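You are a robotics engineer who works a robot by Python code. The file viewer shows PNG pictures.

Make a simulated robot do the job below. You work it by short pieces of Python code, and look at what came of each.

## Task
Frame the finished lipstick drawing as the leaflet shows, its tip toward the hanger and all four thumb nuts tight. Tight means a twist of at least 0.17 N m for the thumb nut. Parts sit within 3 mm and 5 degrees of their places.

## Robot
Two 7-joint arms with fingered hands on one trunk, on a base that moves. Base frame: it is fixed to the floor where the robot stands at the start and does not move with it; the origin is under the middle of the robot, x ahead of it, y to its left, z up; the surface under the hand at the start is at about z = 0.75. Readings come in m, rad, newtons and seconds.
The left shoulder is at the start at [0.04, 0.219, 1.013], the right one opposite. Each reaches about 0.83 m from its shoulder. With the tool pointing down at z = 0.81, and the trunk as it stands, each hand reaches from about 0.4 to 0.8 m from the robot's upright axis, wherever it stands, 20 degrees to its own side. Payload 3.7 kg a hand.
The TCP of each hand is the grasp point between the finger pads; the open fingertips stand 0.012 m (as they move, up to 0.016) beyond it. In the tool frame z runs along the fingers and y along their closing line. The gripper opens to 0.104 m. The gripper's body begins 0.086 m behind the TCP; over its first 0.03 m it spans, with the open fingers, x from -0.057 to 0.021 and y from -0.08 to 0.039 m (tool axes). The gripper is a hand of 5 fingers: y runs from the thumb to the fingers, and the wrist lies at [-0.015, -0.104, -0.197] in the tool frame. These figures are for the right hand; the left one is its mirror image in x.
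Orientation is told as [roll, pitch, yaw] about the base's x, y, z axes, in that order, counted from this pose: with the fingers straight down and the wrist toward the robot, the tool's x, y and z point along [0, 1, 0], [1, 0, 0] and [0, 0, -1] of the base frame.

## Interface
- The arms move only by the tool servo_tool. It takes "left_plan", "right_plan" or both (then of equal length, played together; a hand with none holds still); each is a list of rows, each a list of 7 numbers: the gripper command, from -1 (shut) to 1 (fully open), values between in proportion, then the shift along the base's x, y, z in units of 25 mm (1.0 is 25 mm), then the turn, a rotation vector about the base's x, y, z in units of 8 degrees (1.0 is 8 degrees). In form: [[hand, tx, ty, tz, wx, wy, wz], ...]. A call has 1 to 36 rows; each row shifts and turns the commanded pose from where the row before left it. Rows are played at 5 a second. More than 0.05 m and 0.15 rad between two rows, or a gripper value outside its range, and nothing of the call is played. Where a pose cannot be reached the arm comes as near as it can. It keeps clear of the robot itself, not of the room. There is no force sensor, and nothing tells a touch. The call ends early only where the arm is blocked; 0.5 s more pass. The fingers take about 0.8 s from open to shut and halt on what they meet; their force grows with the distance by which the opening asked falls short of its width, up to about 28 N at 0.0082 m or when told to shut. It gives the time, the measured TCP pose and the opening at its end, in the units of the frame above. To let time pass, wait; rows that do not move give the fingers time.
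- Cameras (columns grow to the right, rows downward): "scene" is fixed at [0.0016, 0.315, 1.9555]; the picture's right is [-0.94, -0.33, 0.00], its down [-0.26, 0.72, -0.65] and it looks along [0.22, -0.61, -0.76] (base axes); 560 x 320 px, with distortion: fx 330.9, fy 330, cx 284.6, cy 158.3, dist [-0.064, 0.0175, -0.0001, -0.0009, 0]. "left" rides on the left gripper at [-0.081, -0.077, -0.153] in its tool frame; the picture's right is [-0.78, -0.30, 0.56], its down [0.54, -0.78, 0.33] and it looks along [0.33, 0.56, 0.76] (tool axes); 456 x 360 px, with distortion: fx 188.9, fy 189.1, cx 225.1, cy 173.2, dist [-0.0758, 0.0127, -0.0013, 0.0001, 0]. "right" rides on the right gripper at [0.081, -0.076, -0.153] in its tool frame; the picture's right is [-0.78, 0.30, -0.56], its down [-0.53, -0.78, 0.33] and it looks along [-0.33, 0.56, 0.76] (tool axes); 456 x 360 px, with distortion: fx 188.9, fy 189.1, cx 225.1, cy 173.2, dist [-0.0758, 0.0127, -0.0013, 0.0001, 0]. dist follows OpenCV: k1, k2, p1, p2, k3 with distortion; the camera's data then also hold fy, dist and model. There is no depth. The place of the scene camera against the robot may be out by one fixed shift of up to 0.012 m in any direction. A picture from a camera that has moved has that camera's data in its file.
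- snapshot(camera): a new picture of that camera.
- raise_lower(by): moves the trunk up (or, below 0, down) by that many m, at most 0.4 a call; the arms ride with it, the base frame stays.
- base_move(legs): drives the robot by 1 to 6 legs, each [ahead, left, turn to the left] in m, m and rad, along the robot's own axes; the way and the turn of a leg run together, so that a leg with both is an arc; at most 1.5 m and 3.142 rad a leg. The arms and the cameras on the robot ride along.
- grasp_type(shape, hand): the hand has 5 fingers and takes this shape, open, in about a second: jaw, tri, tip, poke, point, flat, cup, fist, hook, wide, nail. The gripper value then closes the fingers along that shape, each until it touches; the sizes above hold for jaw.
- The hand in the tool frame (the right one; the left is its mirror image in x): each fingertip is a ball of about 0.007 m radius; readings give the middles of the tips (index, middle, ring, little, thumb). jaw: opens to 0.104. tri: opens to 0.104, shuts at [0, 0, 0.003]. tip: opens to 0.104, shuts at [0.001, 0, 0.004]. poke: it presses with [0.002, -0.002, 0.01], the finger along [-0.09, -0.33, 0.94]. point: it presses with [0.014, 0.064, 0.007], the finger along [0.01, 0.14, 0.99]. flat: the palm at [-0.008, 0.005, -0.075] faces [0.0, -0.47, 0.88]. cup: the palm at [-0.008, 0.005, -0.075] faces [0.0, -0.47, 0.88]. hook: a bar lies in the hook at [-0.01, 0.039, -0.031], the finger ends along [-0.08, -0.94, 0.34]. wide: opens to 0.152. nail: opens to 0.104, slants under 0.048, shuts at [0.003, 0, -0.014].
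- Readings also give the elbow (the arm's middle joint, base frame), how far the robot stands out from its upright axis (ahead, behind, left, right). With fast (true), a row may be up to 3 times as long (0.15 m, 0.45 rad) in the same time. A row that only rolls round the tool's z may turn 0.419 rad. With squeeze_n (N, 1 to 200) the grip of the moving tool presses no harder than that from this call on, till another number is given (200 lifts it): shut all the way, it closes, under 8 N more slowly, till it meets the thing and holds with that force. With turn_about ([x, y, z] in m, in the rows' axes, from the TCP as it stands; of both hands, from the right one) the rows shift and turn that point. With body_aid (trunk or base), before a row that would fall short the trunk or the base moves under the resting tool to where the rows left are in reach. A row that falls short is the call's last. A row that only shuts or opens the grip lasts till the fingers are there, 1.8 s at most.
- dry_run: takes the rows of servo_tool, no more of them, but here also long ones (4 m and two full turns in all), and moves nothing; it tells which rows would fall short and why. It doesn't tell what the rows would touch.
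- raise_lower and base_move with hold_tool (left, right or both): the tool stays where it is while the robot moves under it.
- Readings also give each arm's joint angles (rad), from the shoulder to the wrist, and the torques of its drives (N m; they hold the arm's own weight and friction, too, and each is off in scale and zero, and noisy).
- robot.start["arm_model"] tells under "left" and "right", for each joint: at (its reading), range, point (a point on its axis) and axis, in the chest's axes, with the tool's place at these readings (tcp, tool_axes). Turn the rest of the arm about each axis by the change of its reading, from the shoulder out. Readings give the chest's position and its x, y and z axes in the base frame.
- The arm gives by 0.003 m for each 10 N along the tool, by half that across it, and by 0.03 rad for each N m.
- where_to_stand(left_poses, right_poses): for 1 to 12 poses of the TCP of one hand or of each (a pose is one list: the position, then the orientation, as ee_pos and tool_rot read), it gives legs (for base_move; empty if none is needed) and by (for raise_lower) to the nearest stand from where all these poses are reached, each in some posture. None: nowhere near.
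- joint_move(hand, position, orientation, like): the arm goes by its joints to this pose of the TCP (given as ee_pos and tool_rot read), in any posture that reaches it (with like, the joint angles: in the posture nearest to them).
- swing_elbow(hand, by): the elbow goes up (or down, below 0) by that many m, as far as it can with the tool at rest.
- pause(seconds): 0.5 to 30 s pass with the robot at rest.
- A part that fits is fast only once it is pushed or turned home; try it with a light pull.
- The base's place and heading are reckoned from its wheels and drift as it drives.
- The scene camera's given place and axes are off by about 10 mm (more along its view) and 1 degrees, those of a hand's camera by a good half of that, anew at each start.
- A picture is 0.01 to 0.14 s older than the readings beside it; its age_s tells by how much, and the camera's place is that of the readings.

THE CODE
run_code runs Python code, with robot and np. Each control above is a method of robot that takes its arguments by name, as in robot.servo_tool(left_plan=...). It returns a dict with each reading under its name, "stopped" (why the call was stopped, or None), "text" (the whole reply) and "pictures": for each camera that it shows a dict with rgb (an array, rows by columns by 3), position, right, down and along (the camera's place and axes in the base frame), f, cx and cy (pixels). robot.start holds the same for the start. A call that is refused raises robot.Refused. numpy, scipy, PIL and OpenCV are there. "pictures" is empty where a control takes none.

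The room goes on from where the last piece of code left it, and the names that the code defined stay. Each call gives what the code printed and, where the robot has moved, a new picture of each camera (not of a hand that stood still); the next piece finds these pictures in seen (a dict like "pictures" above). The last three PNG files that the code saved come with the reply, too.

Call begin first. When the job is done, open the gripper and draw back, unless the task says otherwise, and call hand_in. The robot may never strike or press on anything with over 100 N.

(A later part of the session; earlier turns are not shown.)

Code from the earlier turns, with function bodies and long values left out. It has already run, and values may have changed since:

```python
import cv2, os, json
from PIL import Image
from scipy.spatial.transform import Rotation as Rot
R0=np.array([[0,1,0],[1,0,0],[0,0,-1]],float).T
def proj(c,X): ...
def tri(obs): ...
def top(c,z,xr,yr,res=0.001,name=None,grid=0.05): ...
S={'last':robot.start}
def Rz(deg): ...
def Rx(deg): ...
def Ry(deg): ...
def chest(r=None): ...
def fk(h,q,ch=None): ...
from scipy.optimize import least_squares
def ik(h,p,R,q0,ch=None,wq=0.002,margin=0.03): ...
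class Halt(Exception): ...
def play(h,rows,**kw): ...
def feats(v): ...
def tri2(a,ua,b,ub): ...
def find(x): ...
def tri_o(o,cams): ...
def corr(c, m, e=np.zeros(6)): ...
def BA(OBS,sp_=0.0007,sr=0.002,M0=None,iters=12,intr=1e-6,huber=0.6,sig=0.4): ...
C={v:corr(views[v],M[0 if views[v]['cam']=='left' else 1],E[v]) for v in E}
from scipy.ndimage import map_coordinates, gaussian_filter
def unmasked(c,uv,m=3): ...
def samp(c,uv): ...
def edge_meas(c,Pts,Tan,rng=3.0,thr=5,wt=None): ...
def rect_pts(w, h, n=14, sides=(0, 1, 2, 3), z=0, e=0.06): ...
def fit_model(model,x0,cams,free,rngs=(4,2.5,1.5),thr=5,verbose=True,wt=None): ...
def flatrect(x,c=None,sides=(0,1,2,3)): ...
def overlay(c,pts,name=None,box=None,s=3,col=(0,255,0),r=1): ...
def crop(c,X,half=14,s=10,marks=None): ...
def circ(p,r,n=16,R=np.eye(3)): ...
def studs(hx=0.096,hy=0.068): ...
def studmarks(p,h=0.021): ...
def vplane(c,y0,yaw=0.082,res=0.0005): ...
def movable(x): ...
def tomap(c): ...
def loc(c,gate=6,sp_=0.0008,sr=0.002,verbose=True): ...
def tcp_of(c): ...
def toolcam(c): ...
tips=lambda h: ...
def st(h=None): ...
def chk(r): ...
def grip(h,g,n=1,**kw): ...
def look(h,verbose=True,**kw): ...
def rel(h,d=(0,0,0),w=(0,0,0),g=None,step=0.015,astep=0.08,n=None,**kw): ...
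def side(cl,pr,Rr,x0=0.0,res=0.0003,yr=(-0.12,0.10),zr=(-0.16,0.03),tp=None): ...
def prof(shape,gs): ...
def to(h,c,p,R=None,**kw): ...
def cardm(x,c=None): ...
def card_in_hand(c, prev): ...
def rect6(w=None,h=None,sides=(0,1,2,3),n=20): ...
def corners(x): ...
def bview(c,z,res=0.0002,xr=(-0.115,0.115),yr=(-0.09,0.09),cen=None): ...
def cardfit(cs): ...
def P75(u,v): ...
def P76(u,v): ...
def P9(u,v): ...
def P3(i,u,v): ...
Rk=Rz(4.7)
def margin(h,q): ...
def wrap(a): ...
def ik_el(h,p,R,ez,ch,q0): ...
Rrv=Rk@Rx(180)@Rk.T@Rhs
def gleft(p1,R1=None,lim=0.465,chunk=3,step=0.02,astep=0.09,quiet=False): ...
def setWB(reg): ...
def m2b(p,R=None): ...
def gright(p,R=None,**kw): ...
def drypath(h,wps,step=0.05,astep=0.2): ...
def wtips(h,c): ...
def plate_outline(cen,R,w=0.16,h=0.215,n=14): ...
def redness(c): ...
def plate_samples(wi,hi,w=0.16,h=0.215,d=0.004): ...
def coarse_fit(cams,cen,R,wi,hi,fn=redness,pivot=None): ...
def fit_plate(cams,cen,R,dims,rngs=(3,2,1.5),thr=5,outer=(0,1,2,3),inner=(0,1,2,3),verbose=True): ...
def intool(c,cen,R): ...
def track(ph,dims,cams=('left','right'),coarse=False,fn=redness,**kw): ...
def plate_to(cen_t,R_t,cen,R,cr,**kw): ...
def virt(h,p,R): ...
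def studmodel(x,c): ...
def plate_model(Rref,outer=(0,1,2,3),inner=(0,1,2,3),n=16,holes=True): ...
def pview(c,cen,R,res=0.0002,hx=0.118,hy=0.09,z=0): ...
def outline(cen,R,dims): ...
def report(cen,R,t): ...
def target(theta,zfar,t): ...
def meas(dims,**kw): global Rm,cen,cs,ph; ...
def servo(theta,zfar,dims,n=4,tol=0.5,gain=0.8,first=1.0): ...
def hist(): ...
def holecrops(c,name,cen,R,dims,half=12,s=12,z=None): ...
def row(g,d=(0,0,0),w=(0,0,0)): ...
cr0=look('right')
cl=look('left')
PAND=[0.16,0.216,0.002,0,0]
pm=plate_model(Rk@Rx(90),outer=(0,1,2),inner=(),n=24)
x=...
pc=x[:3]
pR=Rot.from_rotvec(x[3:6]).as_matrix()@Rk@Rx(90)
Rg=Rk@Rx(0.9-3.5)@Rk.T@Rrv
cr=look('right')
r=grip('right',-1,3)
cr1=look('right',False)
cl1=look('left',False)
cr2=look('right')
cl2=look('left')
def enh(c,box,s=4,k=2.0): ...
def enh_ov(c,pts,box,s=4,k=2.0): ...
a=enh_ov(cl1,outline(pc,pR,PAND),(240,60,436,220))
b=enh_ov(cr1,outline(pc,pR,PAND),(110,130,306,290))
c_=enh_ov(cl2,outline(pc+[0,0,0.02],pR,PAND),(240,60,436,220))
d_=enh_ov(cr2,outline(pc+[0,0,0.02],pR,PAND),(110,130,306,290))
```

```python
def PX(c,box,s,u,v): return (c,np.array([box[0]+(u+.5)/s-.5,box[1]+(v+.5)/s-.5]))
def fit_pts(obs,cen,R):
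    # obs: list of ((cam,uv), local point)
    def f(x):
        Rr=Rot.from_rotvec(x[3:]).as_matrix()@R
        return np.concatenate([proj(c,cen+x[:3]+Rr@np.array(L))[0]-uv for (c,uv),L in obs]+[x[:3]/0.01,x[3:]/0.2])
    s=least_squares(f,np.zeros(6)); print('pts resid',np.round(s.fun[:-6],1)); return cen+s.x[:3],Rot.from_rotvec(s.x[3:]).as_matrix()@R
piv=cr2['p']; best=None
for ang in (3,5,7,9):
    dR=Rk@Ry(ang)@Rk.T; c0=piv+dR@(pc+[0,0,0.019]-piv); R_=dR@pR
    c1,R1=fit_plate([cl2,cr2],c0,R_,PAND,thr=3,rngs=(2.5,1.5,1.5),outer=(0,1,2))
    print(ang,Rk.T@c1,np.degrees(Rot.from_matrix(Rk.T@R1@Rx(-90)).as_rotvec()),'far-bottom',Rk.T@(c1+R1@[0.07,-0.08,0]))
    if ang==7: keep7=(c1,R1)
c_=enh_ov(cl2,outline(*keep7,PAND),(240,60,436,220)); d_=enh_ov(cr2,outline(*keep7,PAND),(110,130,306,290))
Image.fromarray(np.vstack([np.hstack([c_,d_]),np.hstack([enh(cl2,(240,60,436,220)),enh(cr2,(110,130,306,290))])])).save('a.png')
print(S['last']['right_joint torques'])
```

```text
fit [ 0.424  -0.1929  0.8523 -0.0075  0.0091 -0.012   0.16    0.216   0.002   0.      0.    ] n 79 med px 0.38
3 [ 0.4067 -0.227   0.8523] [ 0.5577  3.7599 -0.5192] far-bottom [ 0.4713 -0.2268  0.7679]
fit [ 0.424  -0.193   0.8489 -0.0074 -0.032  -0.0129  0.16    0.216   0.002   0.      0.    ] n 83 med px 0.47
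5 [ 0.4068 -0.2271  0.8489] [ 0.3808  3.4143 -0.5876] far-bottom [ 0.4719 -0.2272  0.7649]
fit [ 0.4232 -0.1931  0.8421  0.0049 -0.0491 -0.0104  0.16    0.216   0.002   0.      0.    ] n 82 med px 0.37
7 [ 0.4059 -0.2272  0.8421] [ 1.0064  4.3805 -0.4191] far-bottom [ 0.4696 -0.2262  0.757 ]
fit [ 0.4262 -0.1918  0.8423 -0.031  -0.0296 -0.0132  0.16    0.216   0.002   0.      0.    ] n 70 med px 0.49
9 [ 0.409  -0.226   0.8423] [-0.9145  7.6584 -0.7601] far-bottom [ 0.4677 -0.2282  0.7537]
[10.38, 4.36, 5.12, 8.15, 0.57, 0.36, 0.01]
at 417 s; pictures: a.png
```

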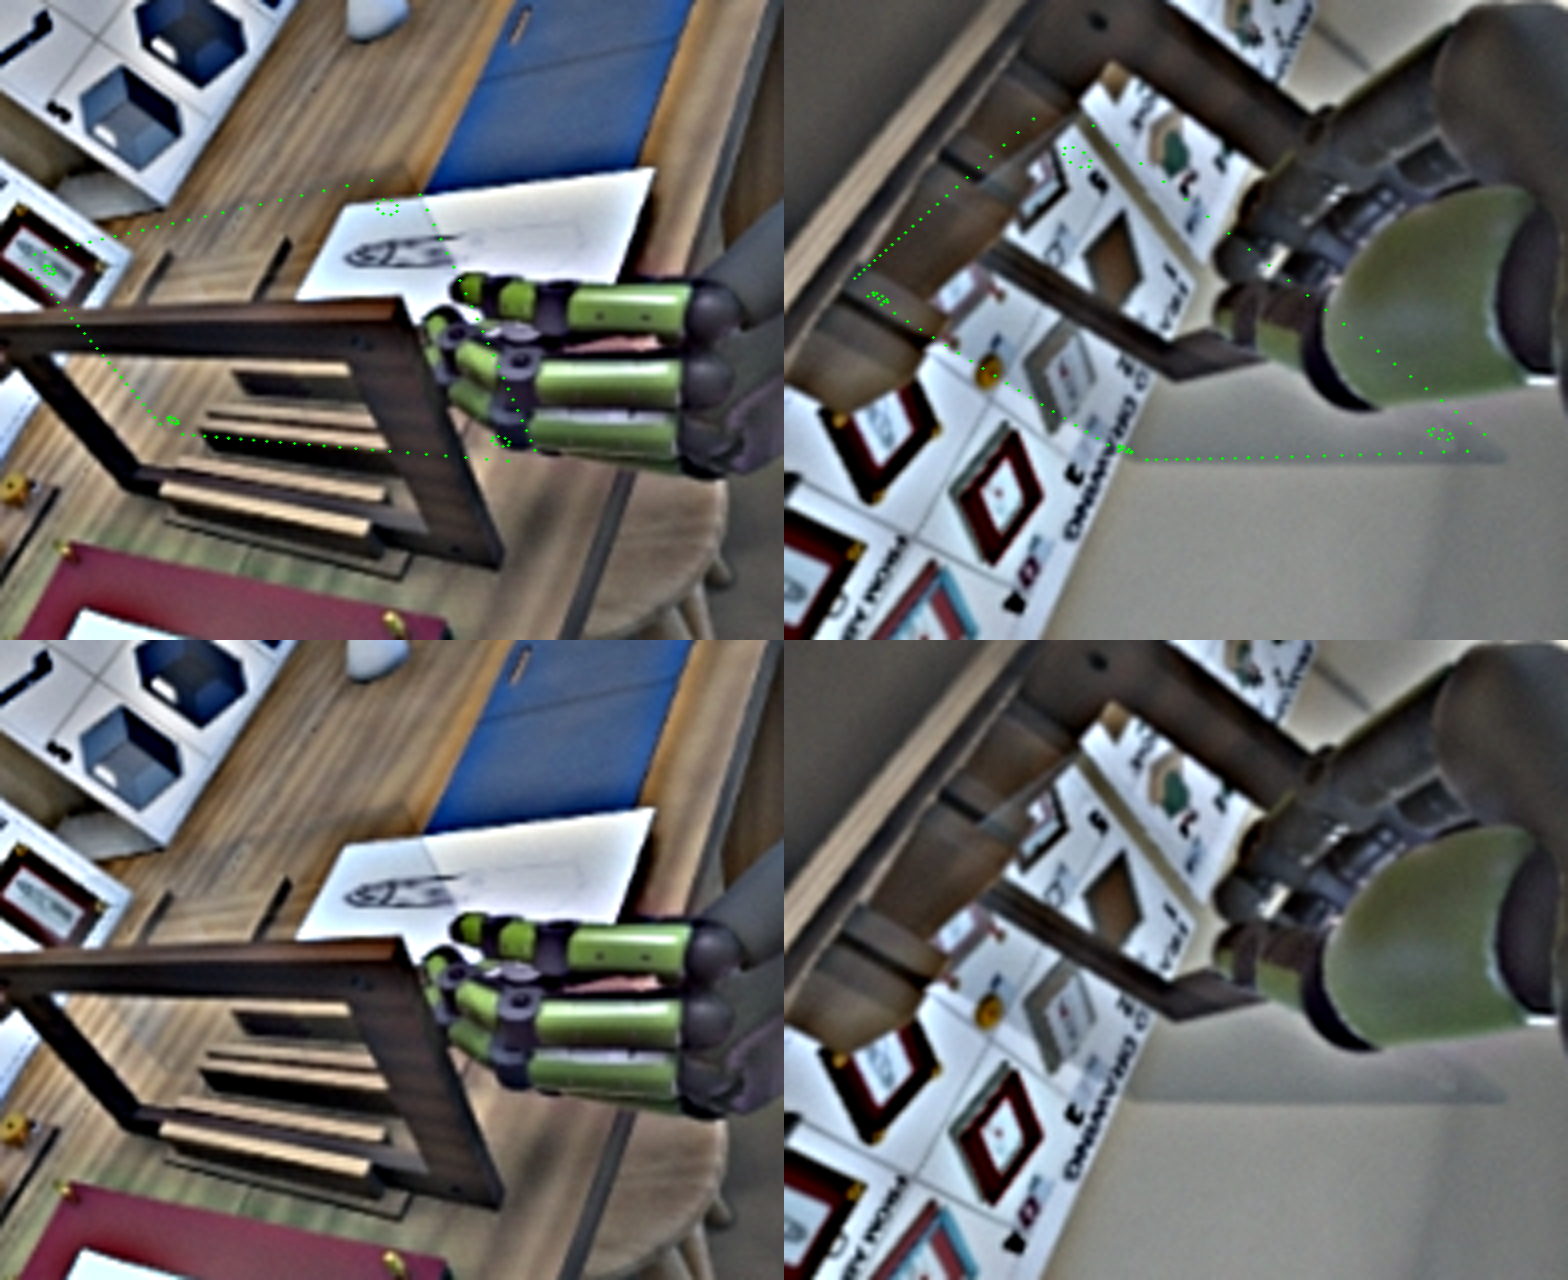

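```python
grip('right',-1,3,squeeze_n=200)
cr3=look('right',False); cl3=look('left',False)
rel('right',[0,0,0.006],Rk@[0,-5,0],n=4); cr4=look('right'); cl4=look('left',False); print(tips('right'))
def diff(a,b,box,s=4,k=6):
    A=a['rgb'].astype(float);B=b['rgb'].astype(float); B*=np.median(A)/np.median(B)
    d=gaussian_filter(A-B,(0.6,0.6,0))[box[1]:box[3],box[0]:box[2]]
    return cv2.resize(np.clip(128+k*d,0,255).astype(np.uint8),None,fx=s,fy=s,interpolation=cv2.INTER_CUBIC)
bx=(110,130,306,290); bl=(240,60,436,220)
Image.fromarray(np.vstack([np.hstack([enh(cr3,bx),enh(cr4,bx)]),np.hstack([diff(cl4,cl3,bl),diff(cl4,cl,bl)])])).save('a.png')
```

```text
loc 143 inl 36 / 48 med 0.48 e [ 0.2 -0.2  0.5 -0.9 -1.5 -1.5]
 tcp(map) [ 0.3262 -0.2004  0.8436] rpy [-94.26   2.64  94.65]  read [ 0.3255 -0.1985  0.8448]
[[ 0.0084  0.0052  0.0031]
 [-0.0059  0.0043  0.0038]
 [-0.0277  0.0031 -0.001 ]
 [-0.0422  0.003  -0.0136]
 [ 0.002  -0.007   0.0031]]
at 426 s; pictures: scene, right, a.png
```

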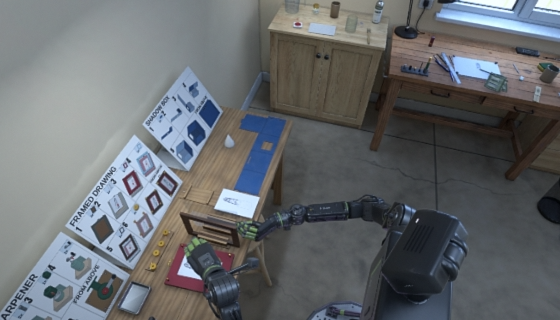

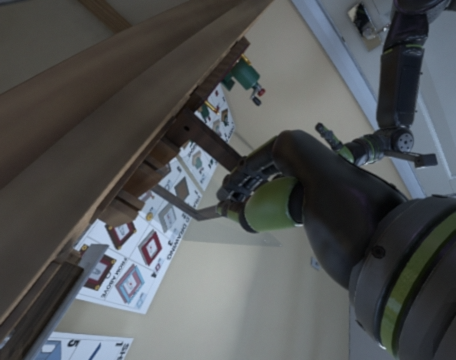

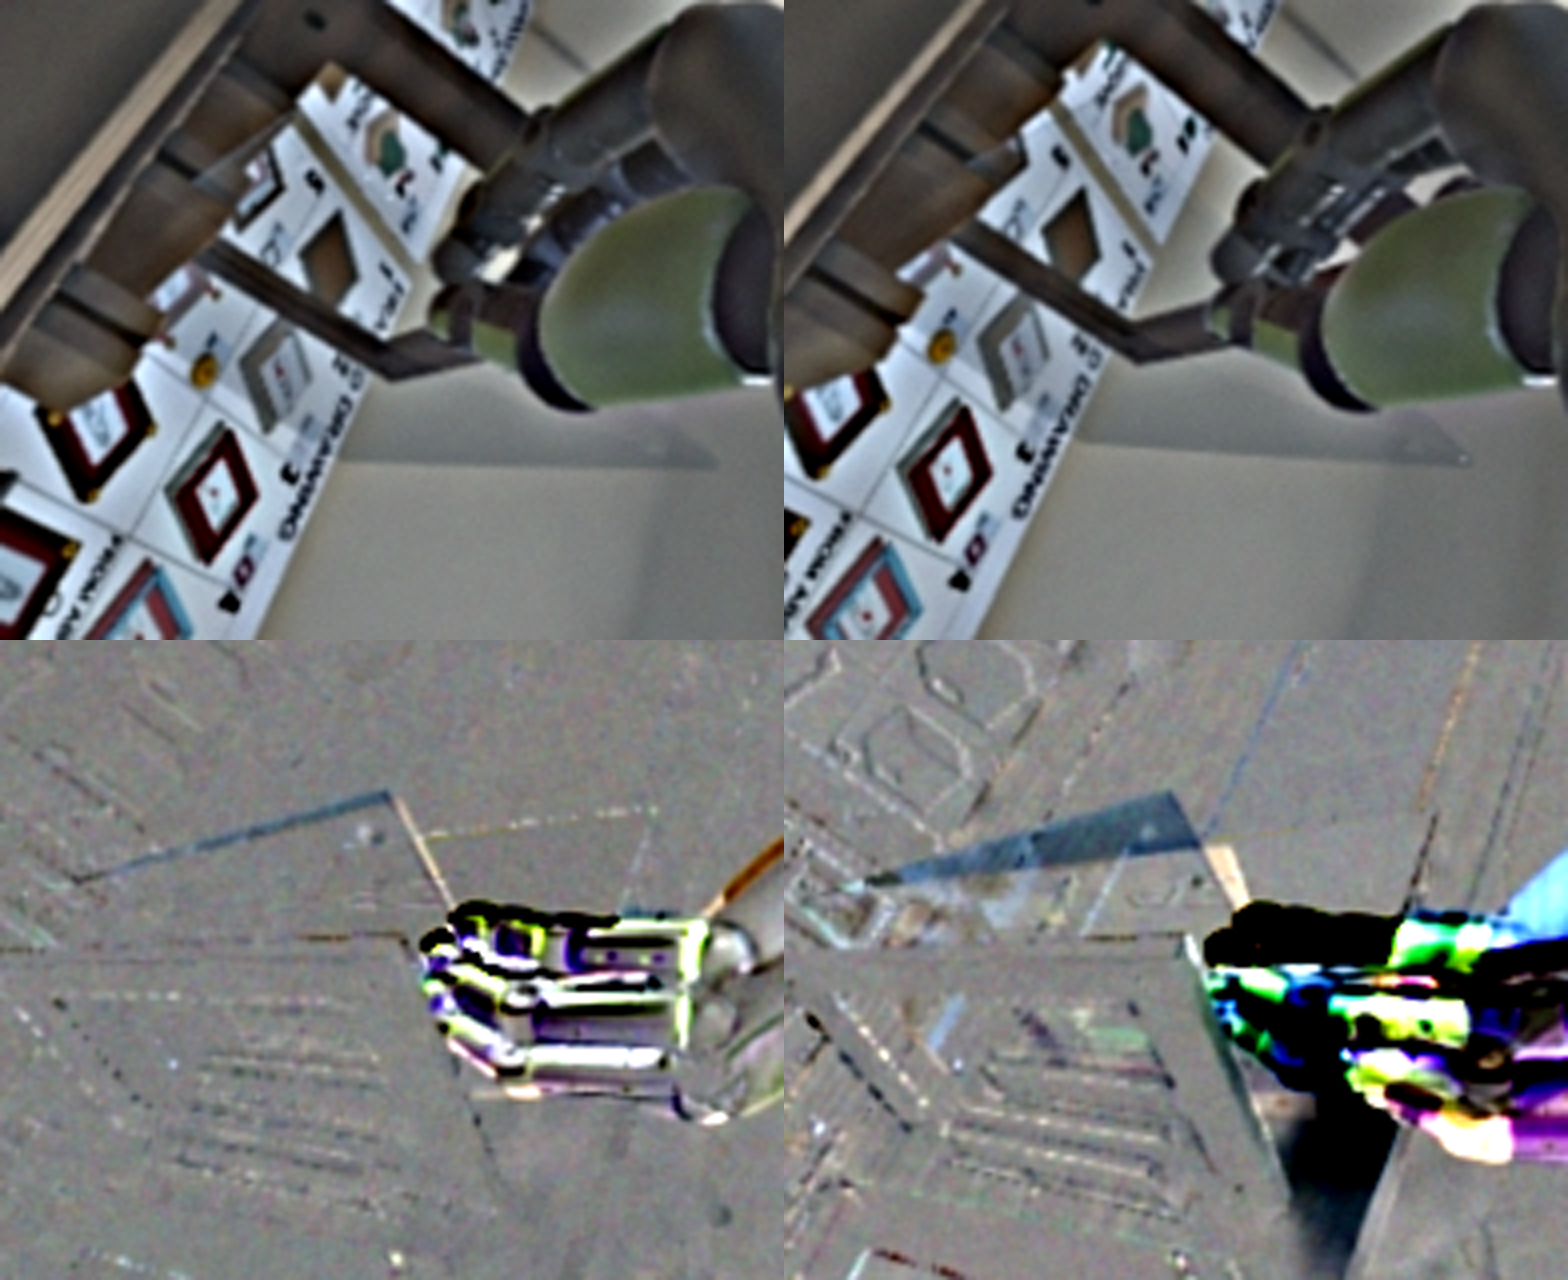

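```python
rel('right',[0,0,-0.006],Rk@[0,5,0],n=4,squeeze_n=10)
rel('right',[0,0,-0.0195],step=0.005); cr5=look('right'); print(Rk.T@cr5['p']); cl5=look('left',False)
grip('right',-0.7,2); grip('right',-1,2,squeeze_n=8); cl6=look('left',False); cr6=look('right',False)
a=enh_ov(cr6,outline(pc,pR,PAND),bx); 
Image.fromarray(np.vstack([np.hstack([a,enh_ov(cl6,outline(pc,pR,PAND),bl)]),np.hstack([diff(cl5,cl,bl),diff(cl6,cl,bl)])])).save('a.png')
```

```text
loc 145 inl 18 / 23 med 0.44 e [ 0.   0.   0.2 -0.3 -0.7 -0.2]
 tcp(map) [ 0.3237 -0.1999  0.8207] rpy [-89.96   2.85  94.71]  read [ 0.3258 -0.1992  0.8206]
[ 0.3063 -0.2258  0.8207]
at 437 s; pictures: scene, right, a.png
```

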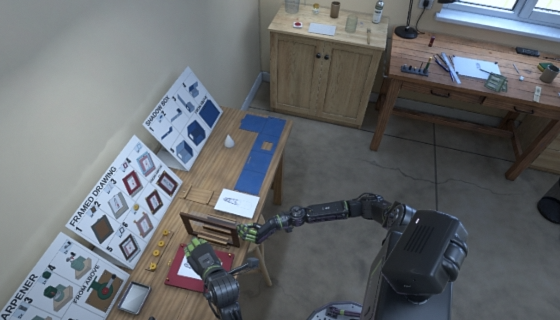

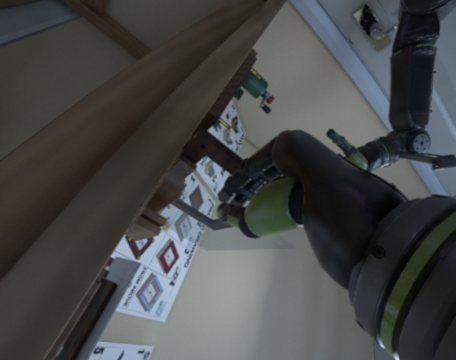

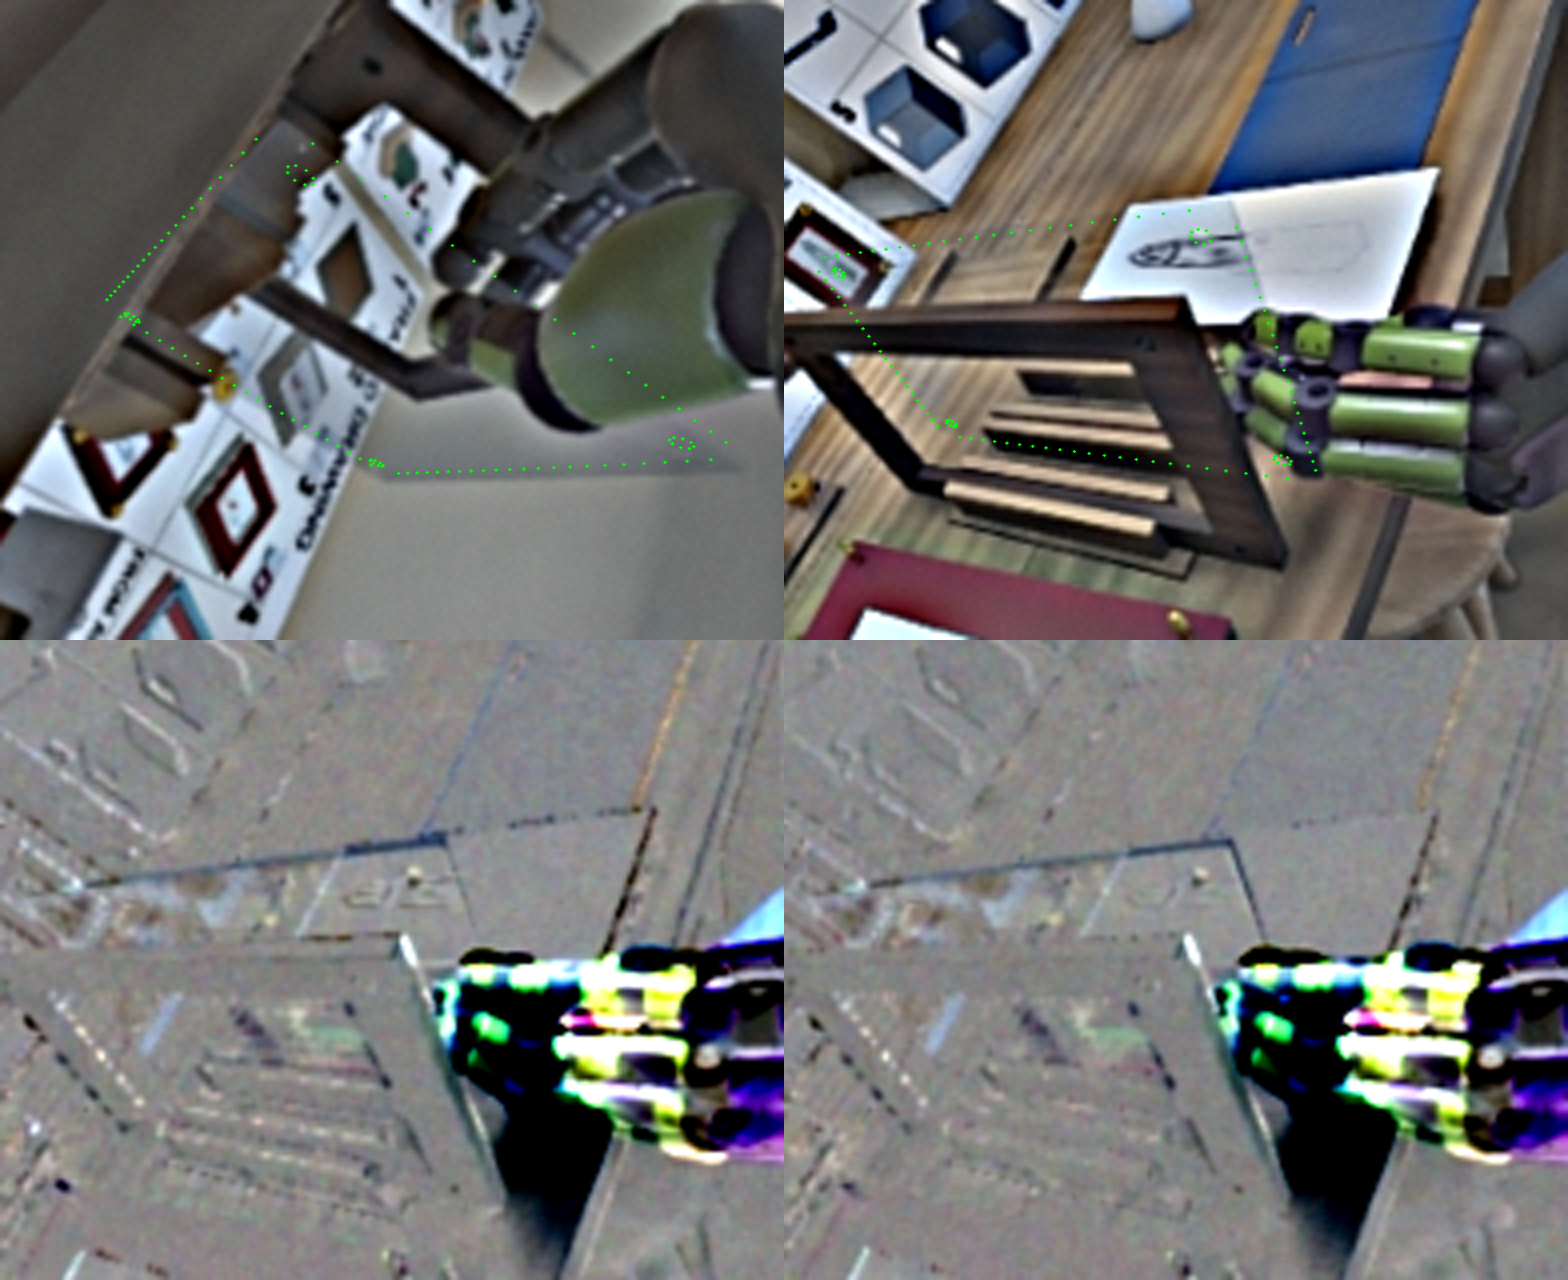

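```python
u=Rk@[1,0,0]
# check the extent of the rack base first
for nm,o in (('base near',[(C[68],np.array([200+686/4,40+213/4])),P75(858,775),P76(809,972)]),('base far',[(C[68],np.array([200+303/4,40+264/4])),P75(502,742),P76(491,872)])):
    x,r=tri(o); print(nm,Rk.T@x,np.abs(r).max())
rel('right',-0.050*u+[0,0,-0.0005],step=0.006); cr7=look('right'); cl7=look('left',False); print(Rk.T@cr7['p'])
pc2=pc-0.050*u
Image.fromarray(np.vstack([np.hstack([enh_ov(cr7,outline(pc2,pR,PAND),bx),enh_ov(cl7,outline(pc2,pR,PAND),bl)]),np.hstack([enh(cr7,bx),diff(cl7,cl6,bl)])])).save('a.png')
```

```text
base near [ 0.3347 -0.1652  0.751 ] 0.9
base far [ 0.4726 -0.1639  0.7517] 0.3
loc 149 inl 24 / 34 med 0.48 e [ 0.  -0.3  0.4 -0.1 -1.5 -1.2]
 tcp(map) [ 0.2773 -0.205   0.8176] rpy [-89.81   2.8   94.56]  read [ 0.2802 -0.2048  0.8177]
[ 0.2596 -0.227   0.8176]
at 443 s; pictures: scene, right, a.png
```

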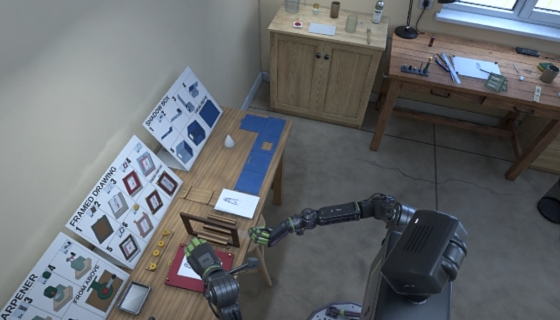

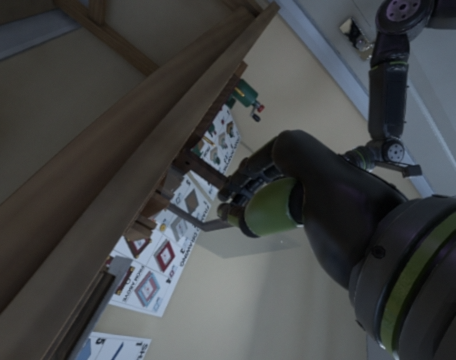

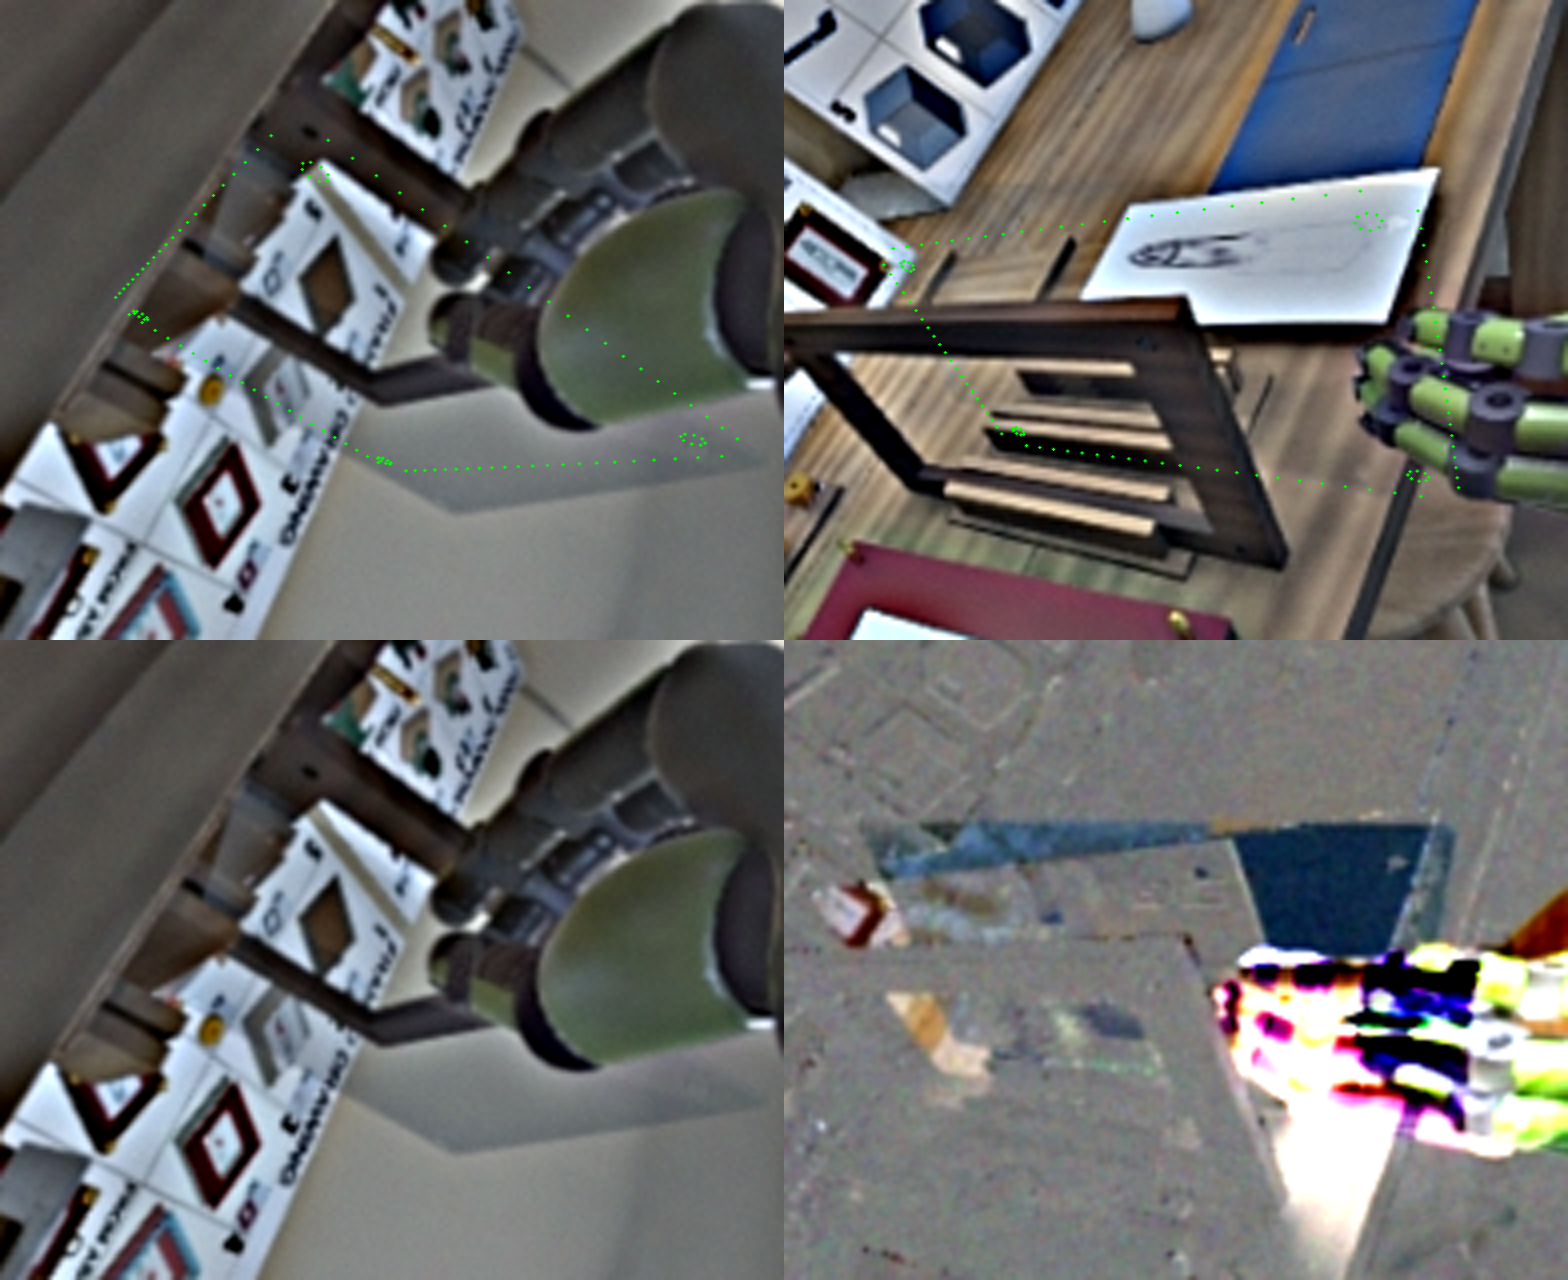

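```python
rel('right',0.004*u+[0,0,0.007],step=0.002); cr8=look('right'); cl8=look('left',False); print(Rk.T@cr8['p'])
pc2=pc-0.046*u
Image.fromarray(np.vstack([np.hstack([enh_ov(cr8,outline(pc2,pR,PAND),bx),enh_ov(cl8,outline(pc2,pR,PAND),bl)]),np.hstack([diff(cl8,cl7,bl),diff(cl8,cl6,bl)])])).save('a.png')
```

```text
loc 151 inl 25 / 33 med 0.46 e [-0.2  0.1  0.2 -0.7 -1.2  0.3]
 tcp(map) [ 0.2795 -0.2044  0.8244] rpy [-89.73   2.83  94.64]  read [ 0.2826 -0.2038  0.8256]
[ 0.2618 -0.2266  0.8244]
at 448 s; pictures: scene, right, a.png
```

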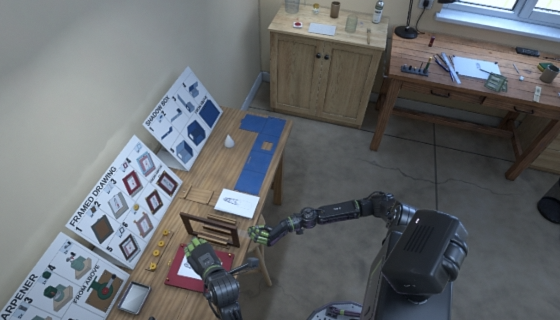

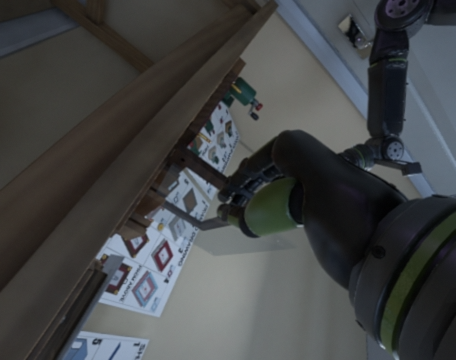

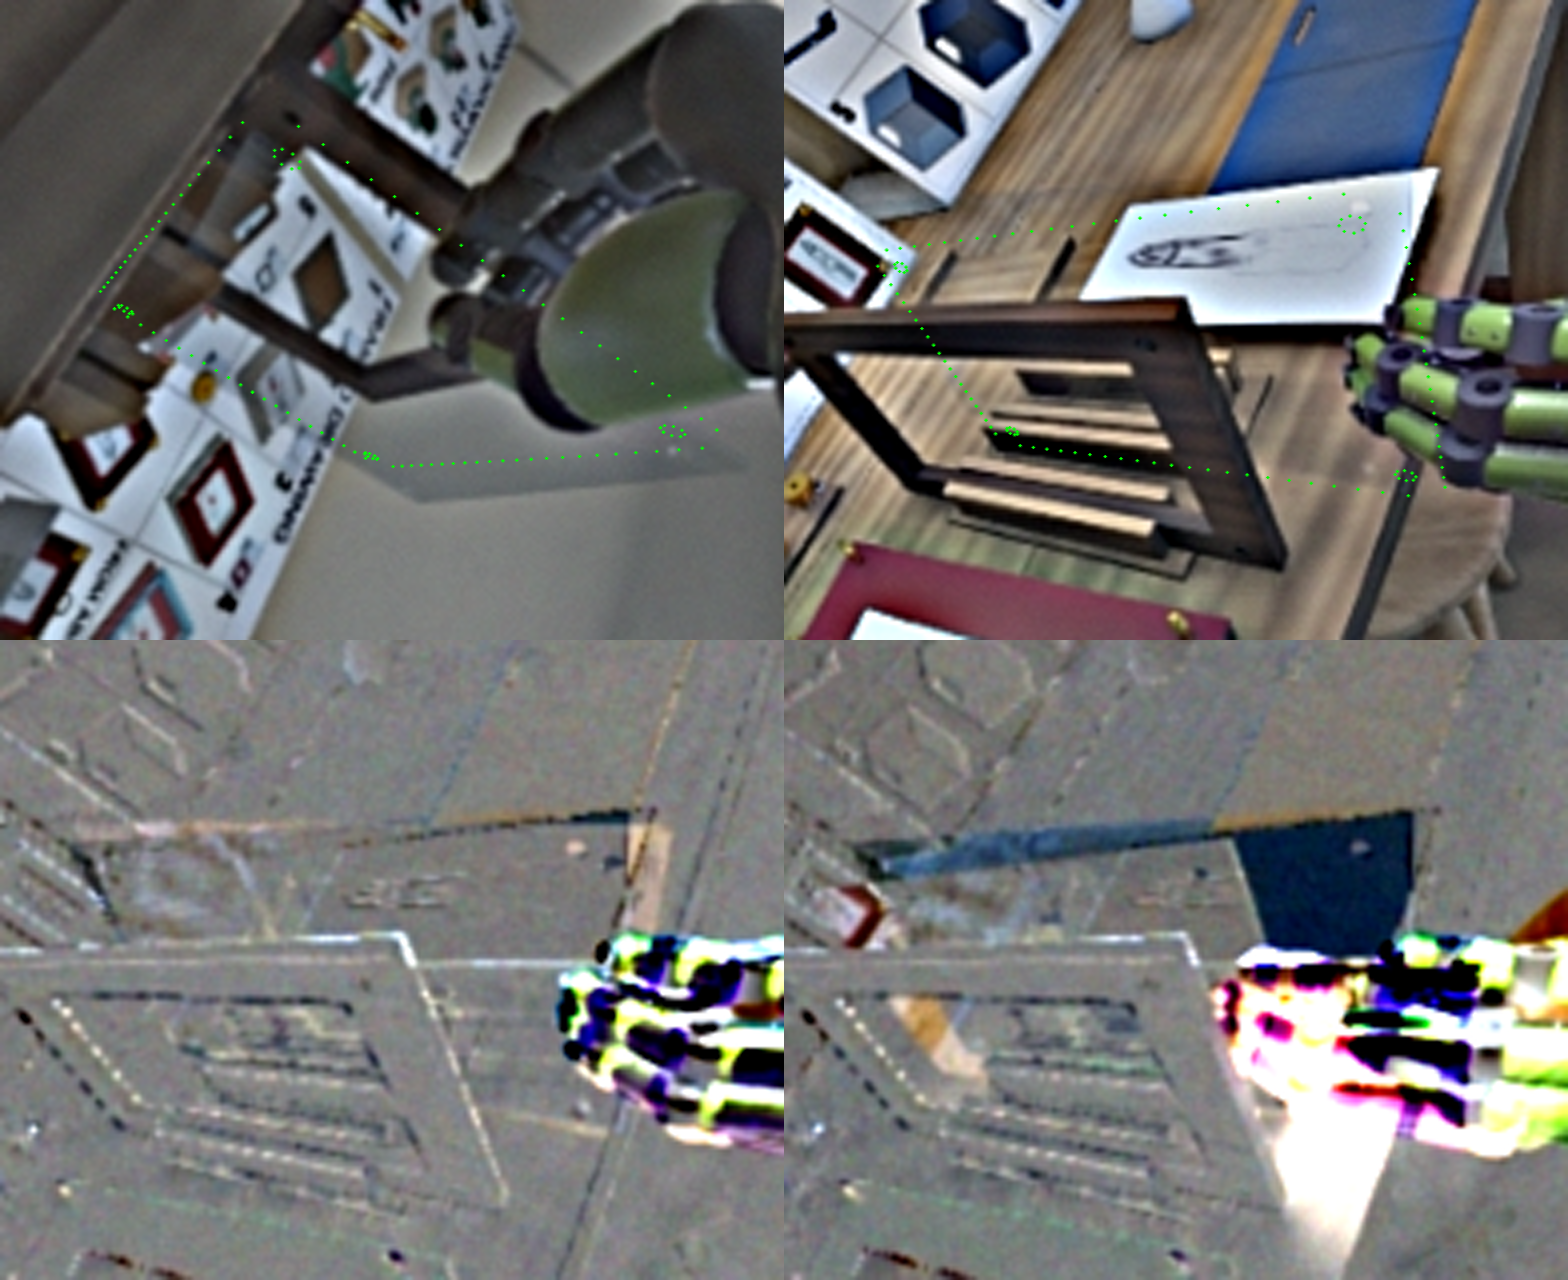

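```python
FT=[0.108,0.08,0];NT=[-0.108,0.08,0];HN=[-0.095,0.067,0]
def rk(c1,R1): print('centre',Rk.T@c1,'rot',np.round(np.degrees(Rot.from_matrix(Rk.T@R1@Rx(-90)).as_rotvec()),1),'\n corners',np.round((np.array([[a*0.108,b*0.08,0] for a,b in ((1,1),(1,-1),(-1,1),(-1,-1))])@R1.T+c1)@Rk,3).tolist())
c1,R1=fit_pts([(PX(cr8,bx,4,418,502),FT),(PX(cr8,bx,4,752,465),NT),(PX(cr8,bx,4,672,451),HN),(PX(cl8,bl,4,575,208),HN),(PX(cl8,bl,4,70,205),FT)],pc2,pR); rk(c1,R1)
c2,R2=fit_pts([(PX(cr7,bx,4,456,514),FT),(PX(cr7,bx,4,778,462),NT),(PX(cl7,bl,4,612,222),HN),(PX(cl7,bl,4,76,185),FT),(PX(cl7,bl,4,670,182),NT)],pc2,pR); rk(c2,R2)
a=top(C[19],0.778,(0.31,0.53),(-0.26,-0.12),0.00025,grid=0); b=top(C[21],0.778,(0.31,0.53),(-0.26,-0.12),0.00025,grid=0)
Image.fromarray(np.hstack([a,b])).save('b.png')
Image.fromarray(np.hstack([enh_ov(cr8,outline(c1,R1,PAND),(90,130,306,290),4),enh_ov(cl8,outline(c1,R1,PAND),bl)])).save('a.png')
```

```text
pts resid [-0.2 -0.2 -1.7  0.1  1.6 -0.3  0.3 -0.2  0.  -0.1]
centre [ 0.3642 -0.2317  0.8474] rot [ 1.2 -6.1 -0.1] 
 corners [[0.463, -0.234, 0.938], [0.48, -0.23, 0.779], [0.248, -0.233, 0.915], [0.265, -0.23, 0.756]]
pts resid [-0.4 -0.3 -0.7 -0.9 -0.1 -1.  -0.  -0.1  0.5 -0.2]
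centre [ 0.3587 -0.2229  0.8517] rot [  6.4 -10.1  -0. ] 
 corners [[0.451, -0.233, 0.949], [0.479, -0.215, 0.792], [0.238, -0.231, 0.911], [0.266, -0.213, 0.755]]
at 448 s; pictures: b.png, a.png
```

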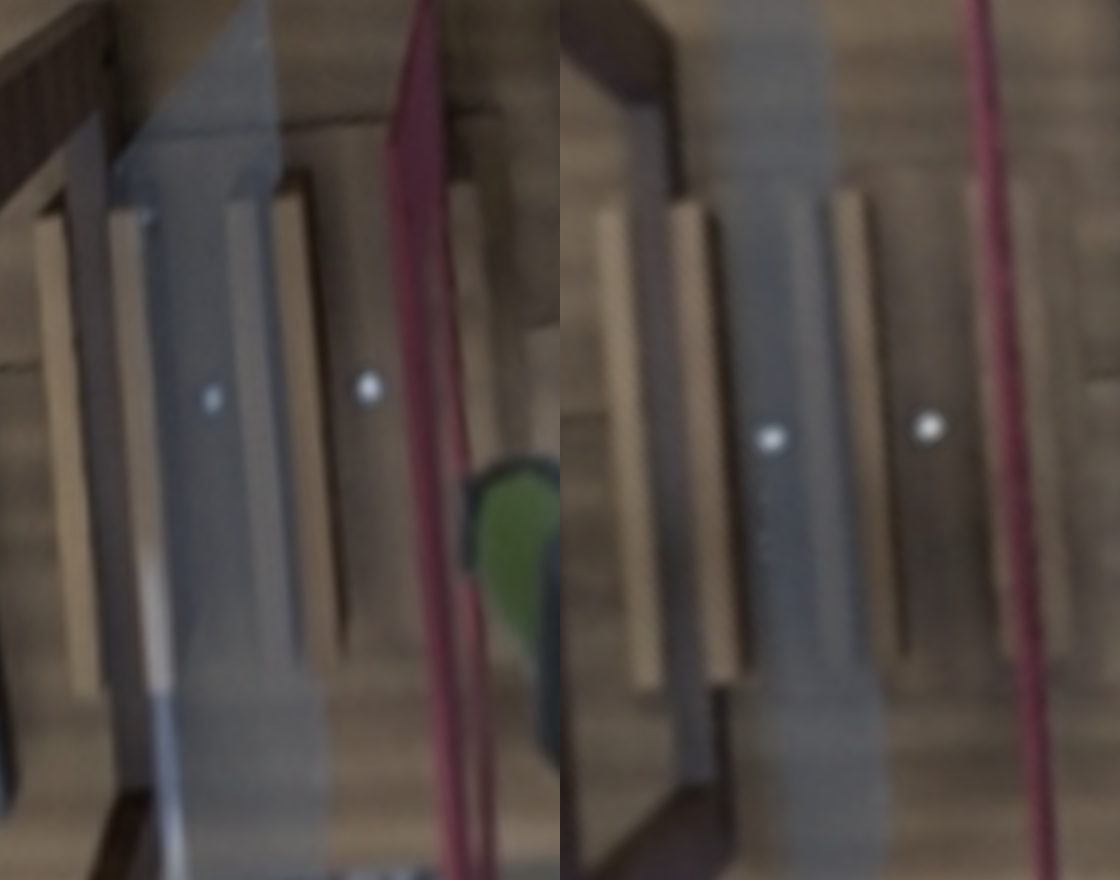

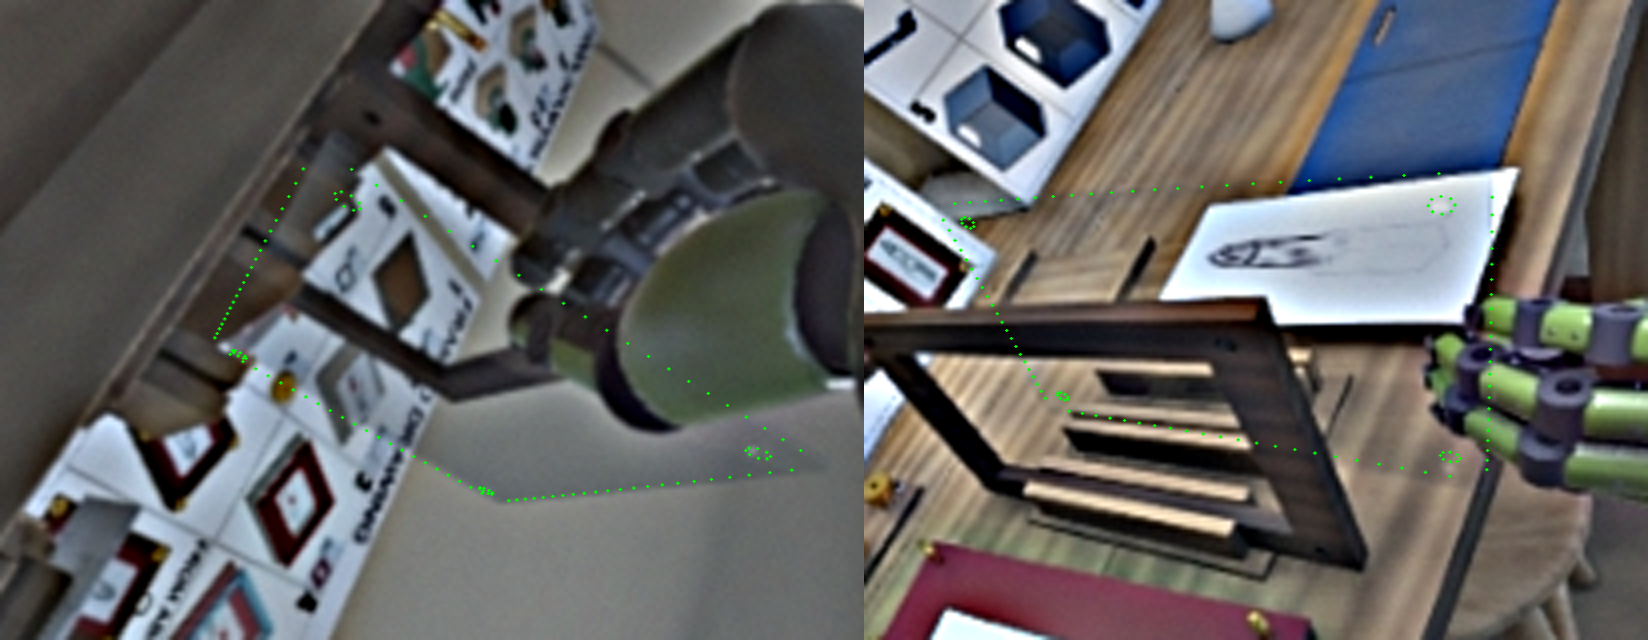

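```python
grip('right',-1,4,squeeze_n=1.5); cr9=look('right',False); cl9=look('left',False); print(tips('right'))
grip('right',-0.72,3); cr10=look('right'); cl10=look('left',False); print(S['last']['right_opening'])
Image.fromarray(np.vstack([np.hstack([enh_ov(cr9,outline(pc2,pR,PAND),bx),enh_ov(cr10,outline(pc2,pR,PAND),bx)]),np.hstack([diff(cl9,cl8,bl),diff(cl10,cl,bl)])])).save('a.png')
```

```text
[[ 0.0061  0.0061  0.0032]
 [-0.011   0.004   0.0042]
 [-0.0283  0.0036  0.0005]
 [-0.0426  0.0025 -0.012 ]
 [ 0.0006 -0.0101  0.0028]]
loc 155 inl 27 / 35 med 0.44 e [-0.  -0.3  0.2 -0.1 -0.8 -0.8]
 tcp(map) [ 0.2784 -0.204   0.8254] rpy [-89.83   2.68  94.68]  read [ 0.2811 -0.2022  0.8265]
0.0126
at 456 s; pictures: scene, right, a.png
```

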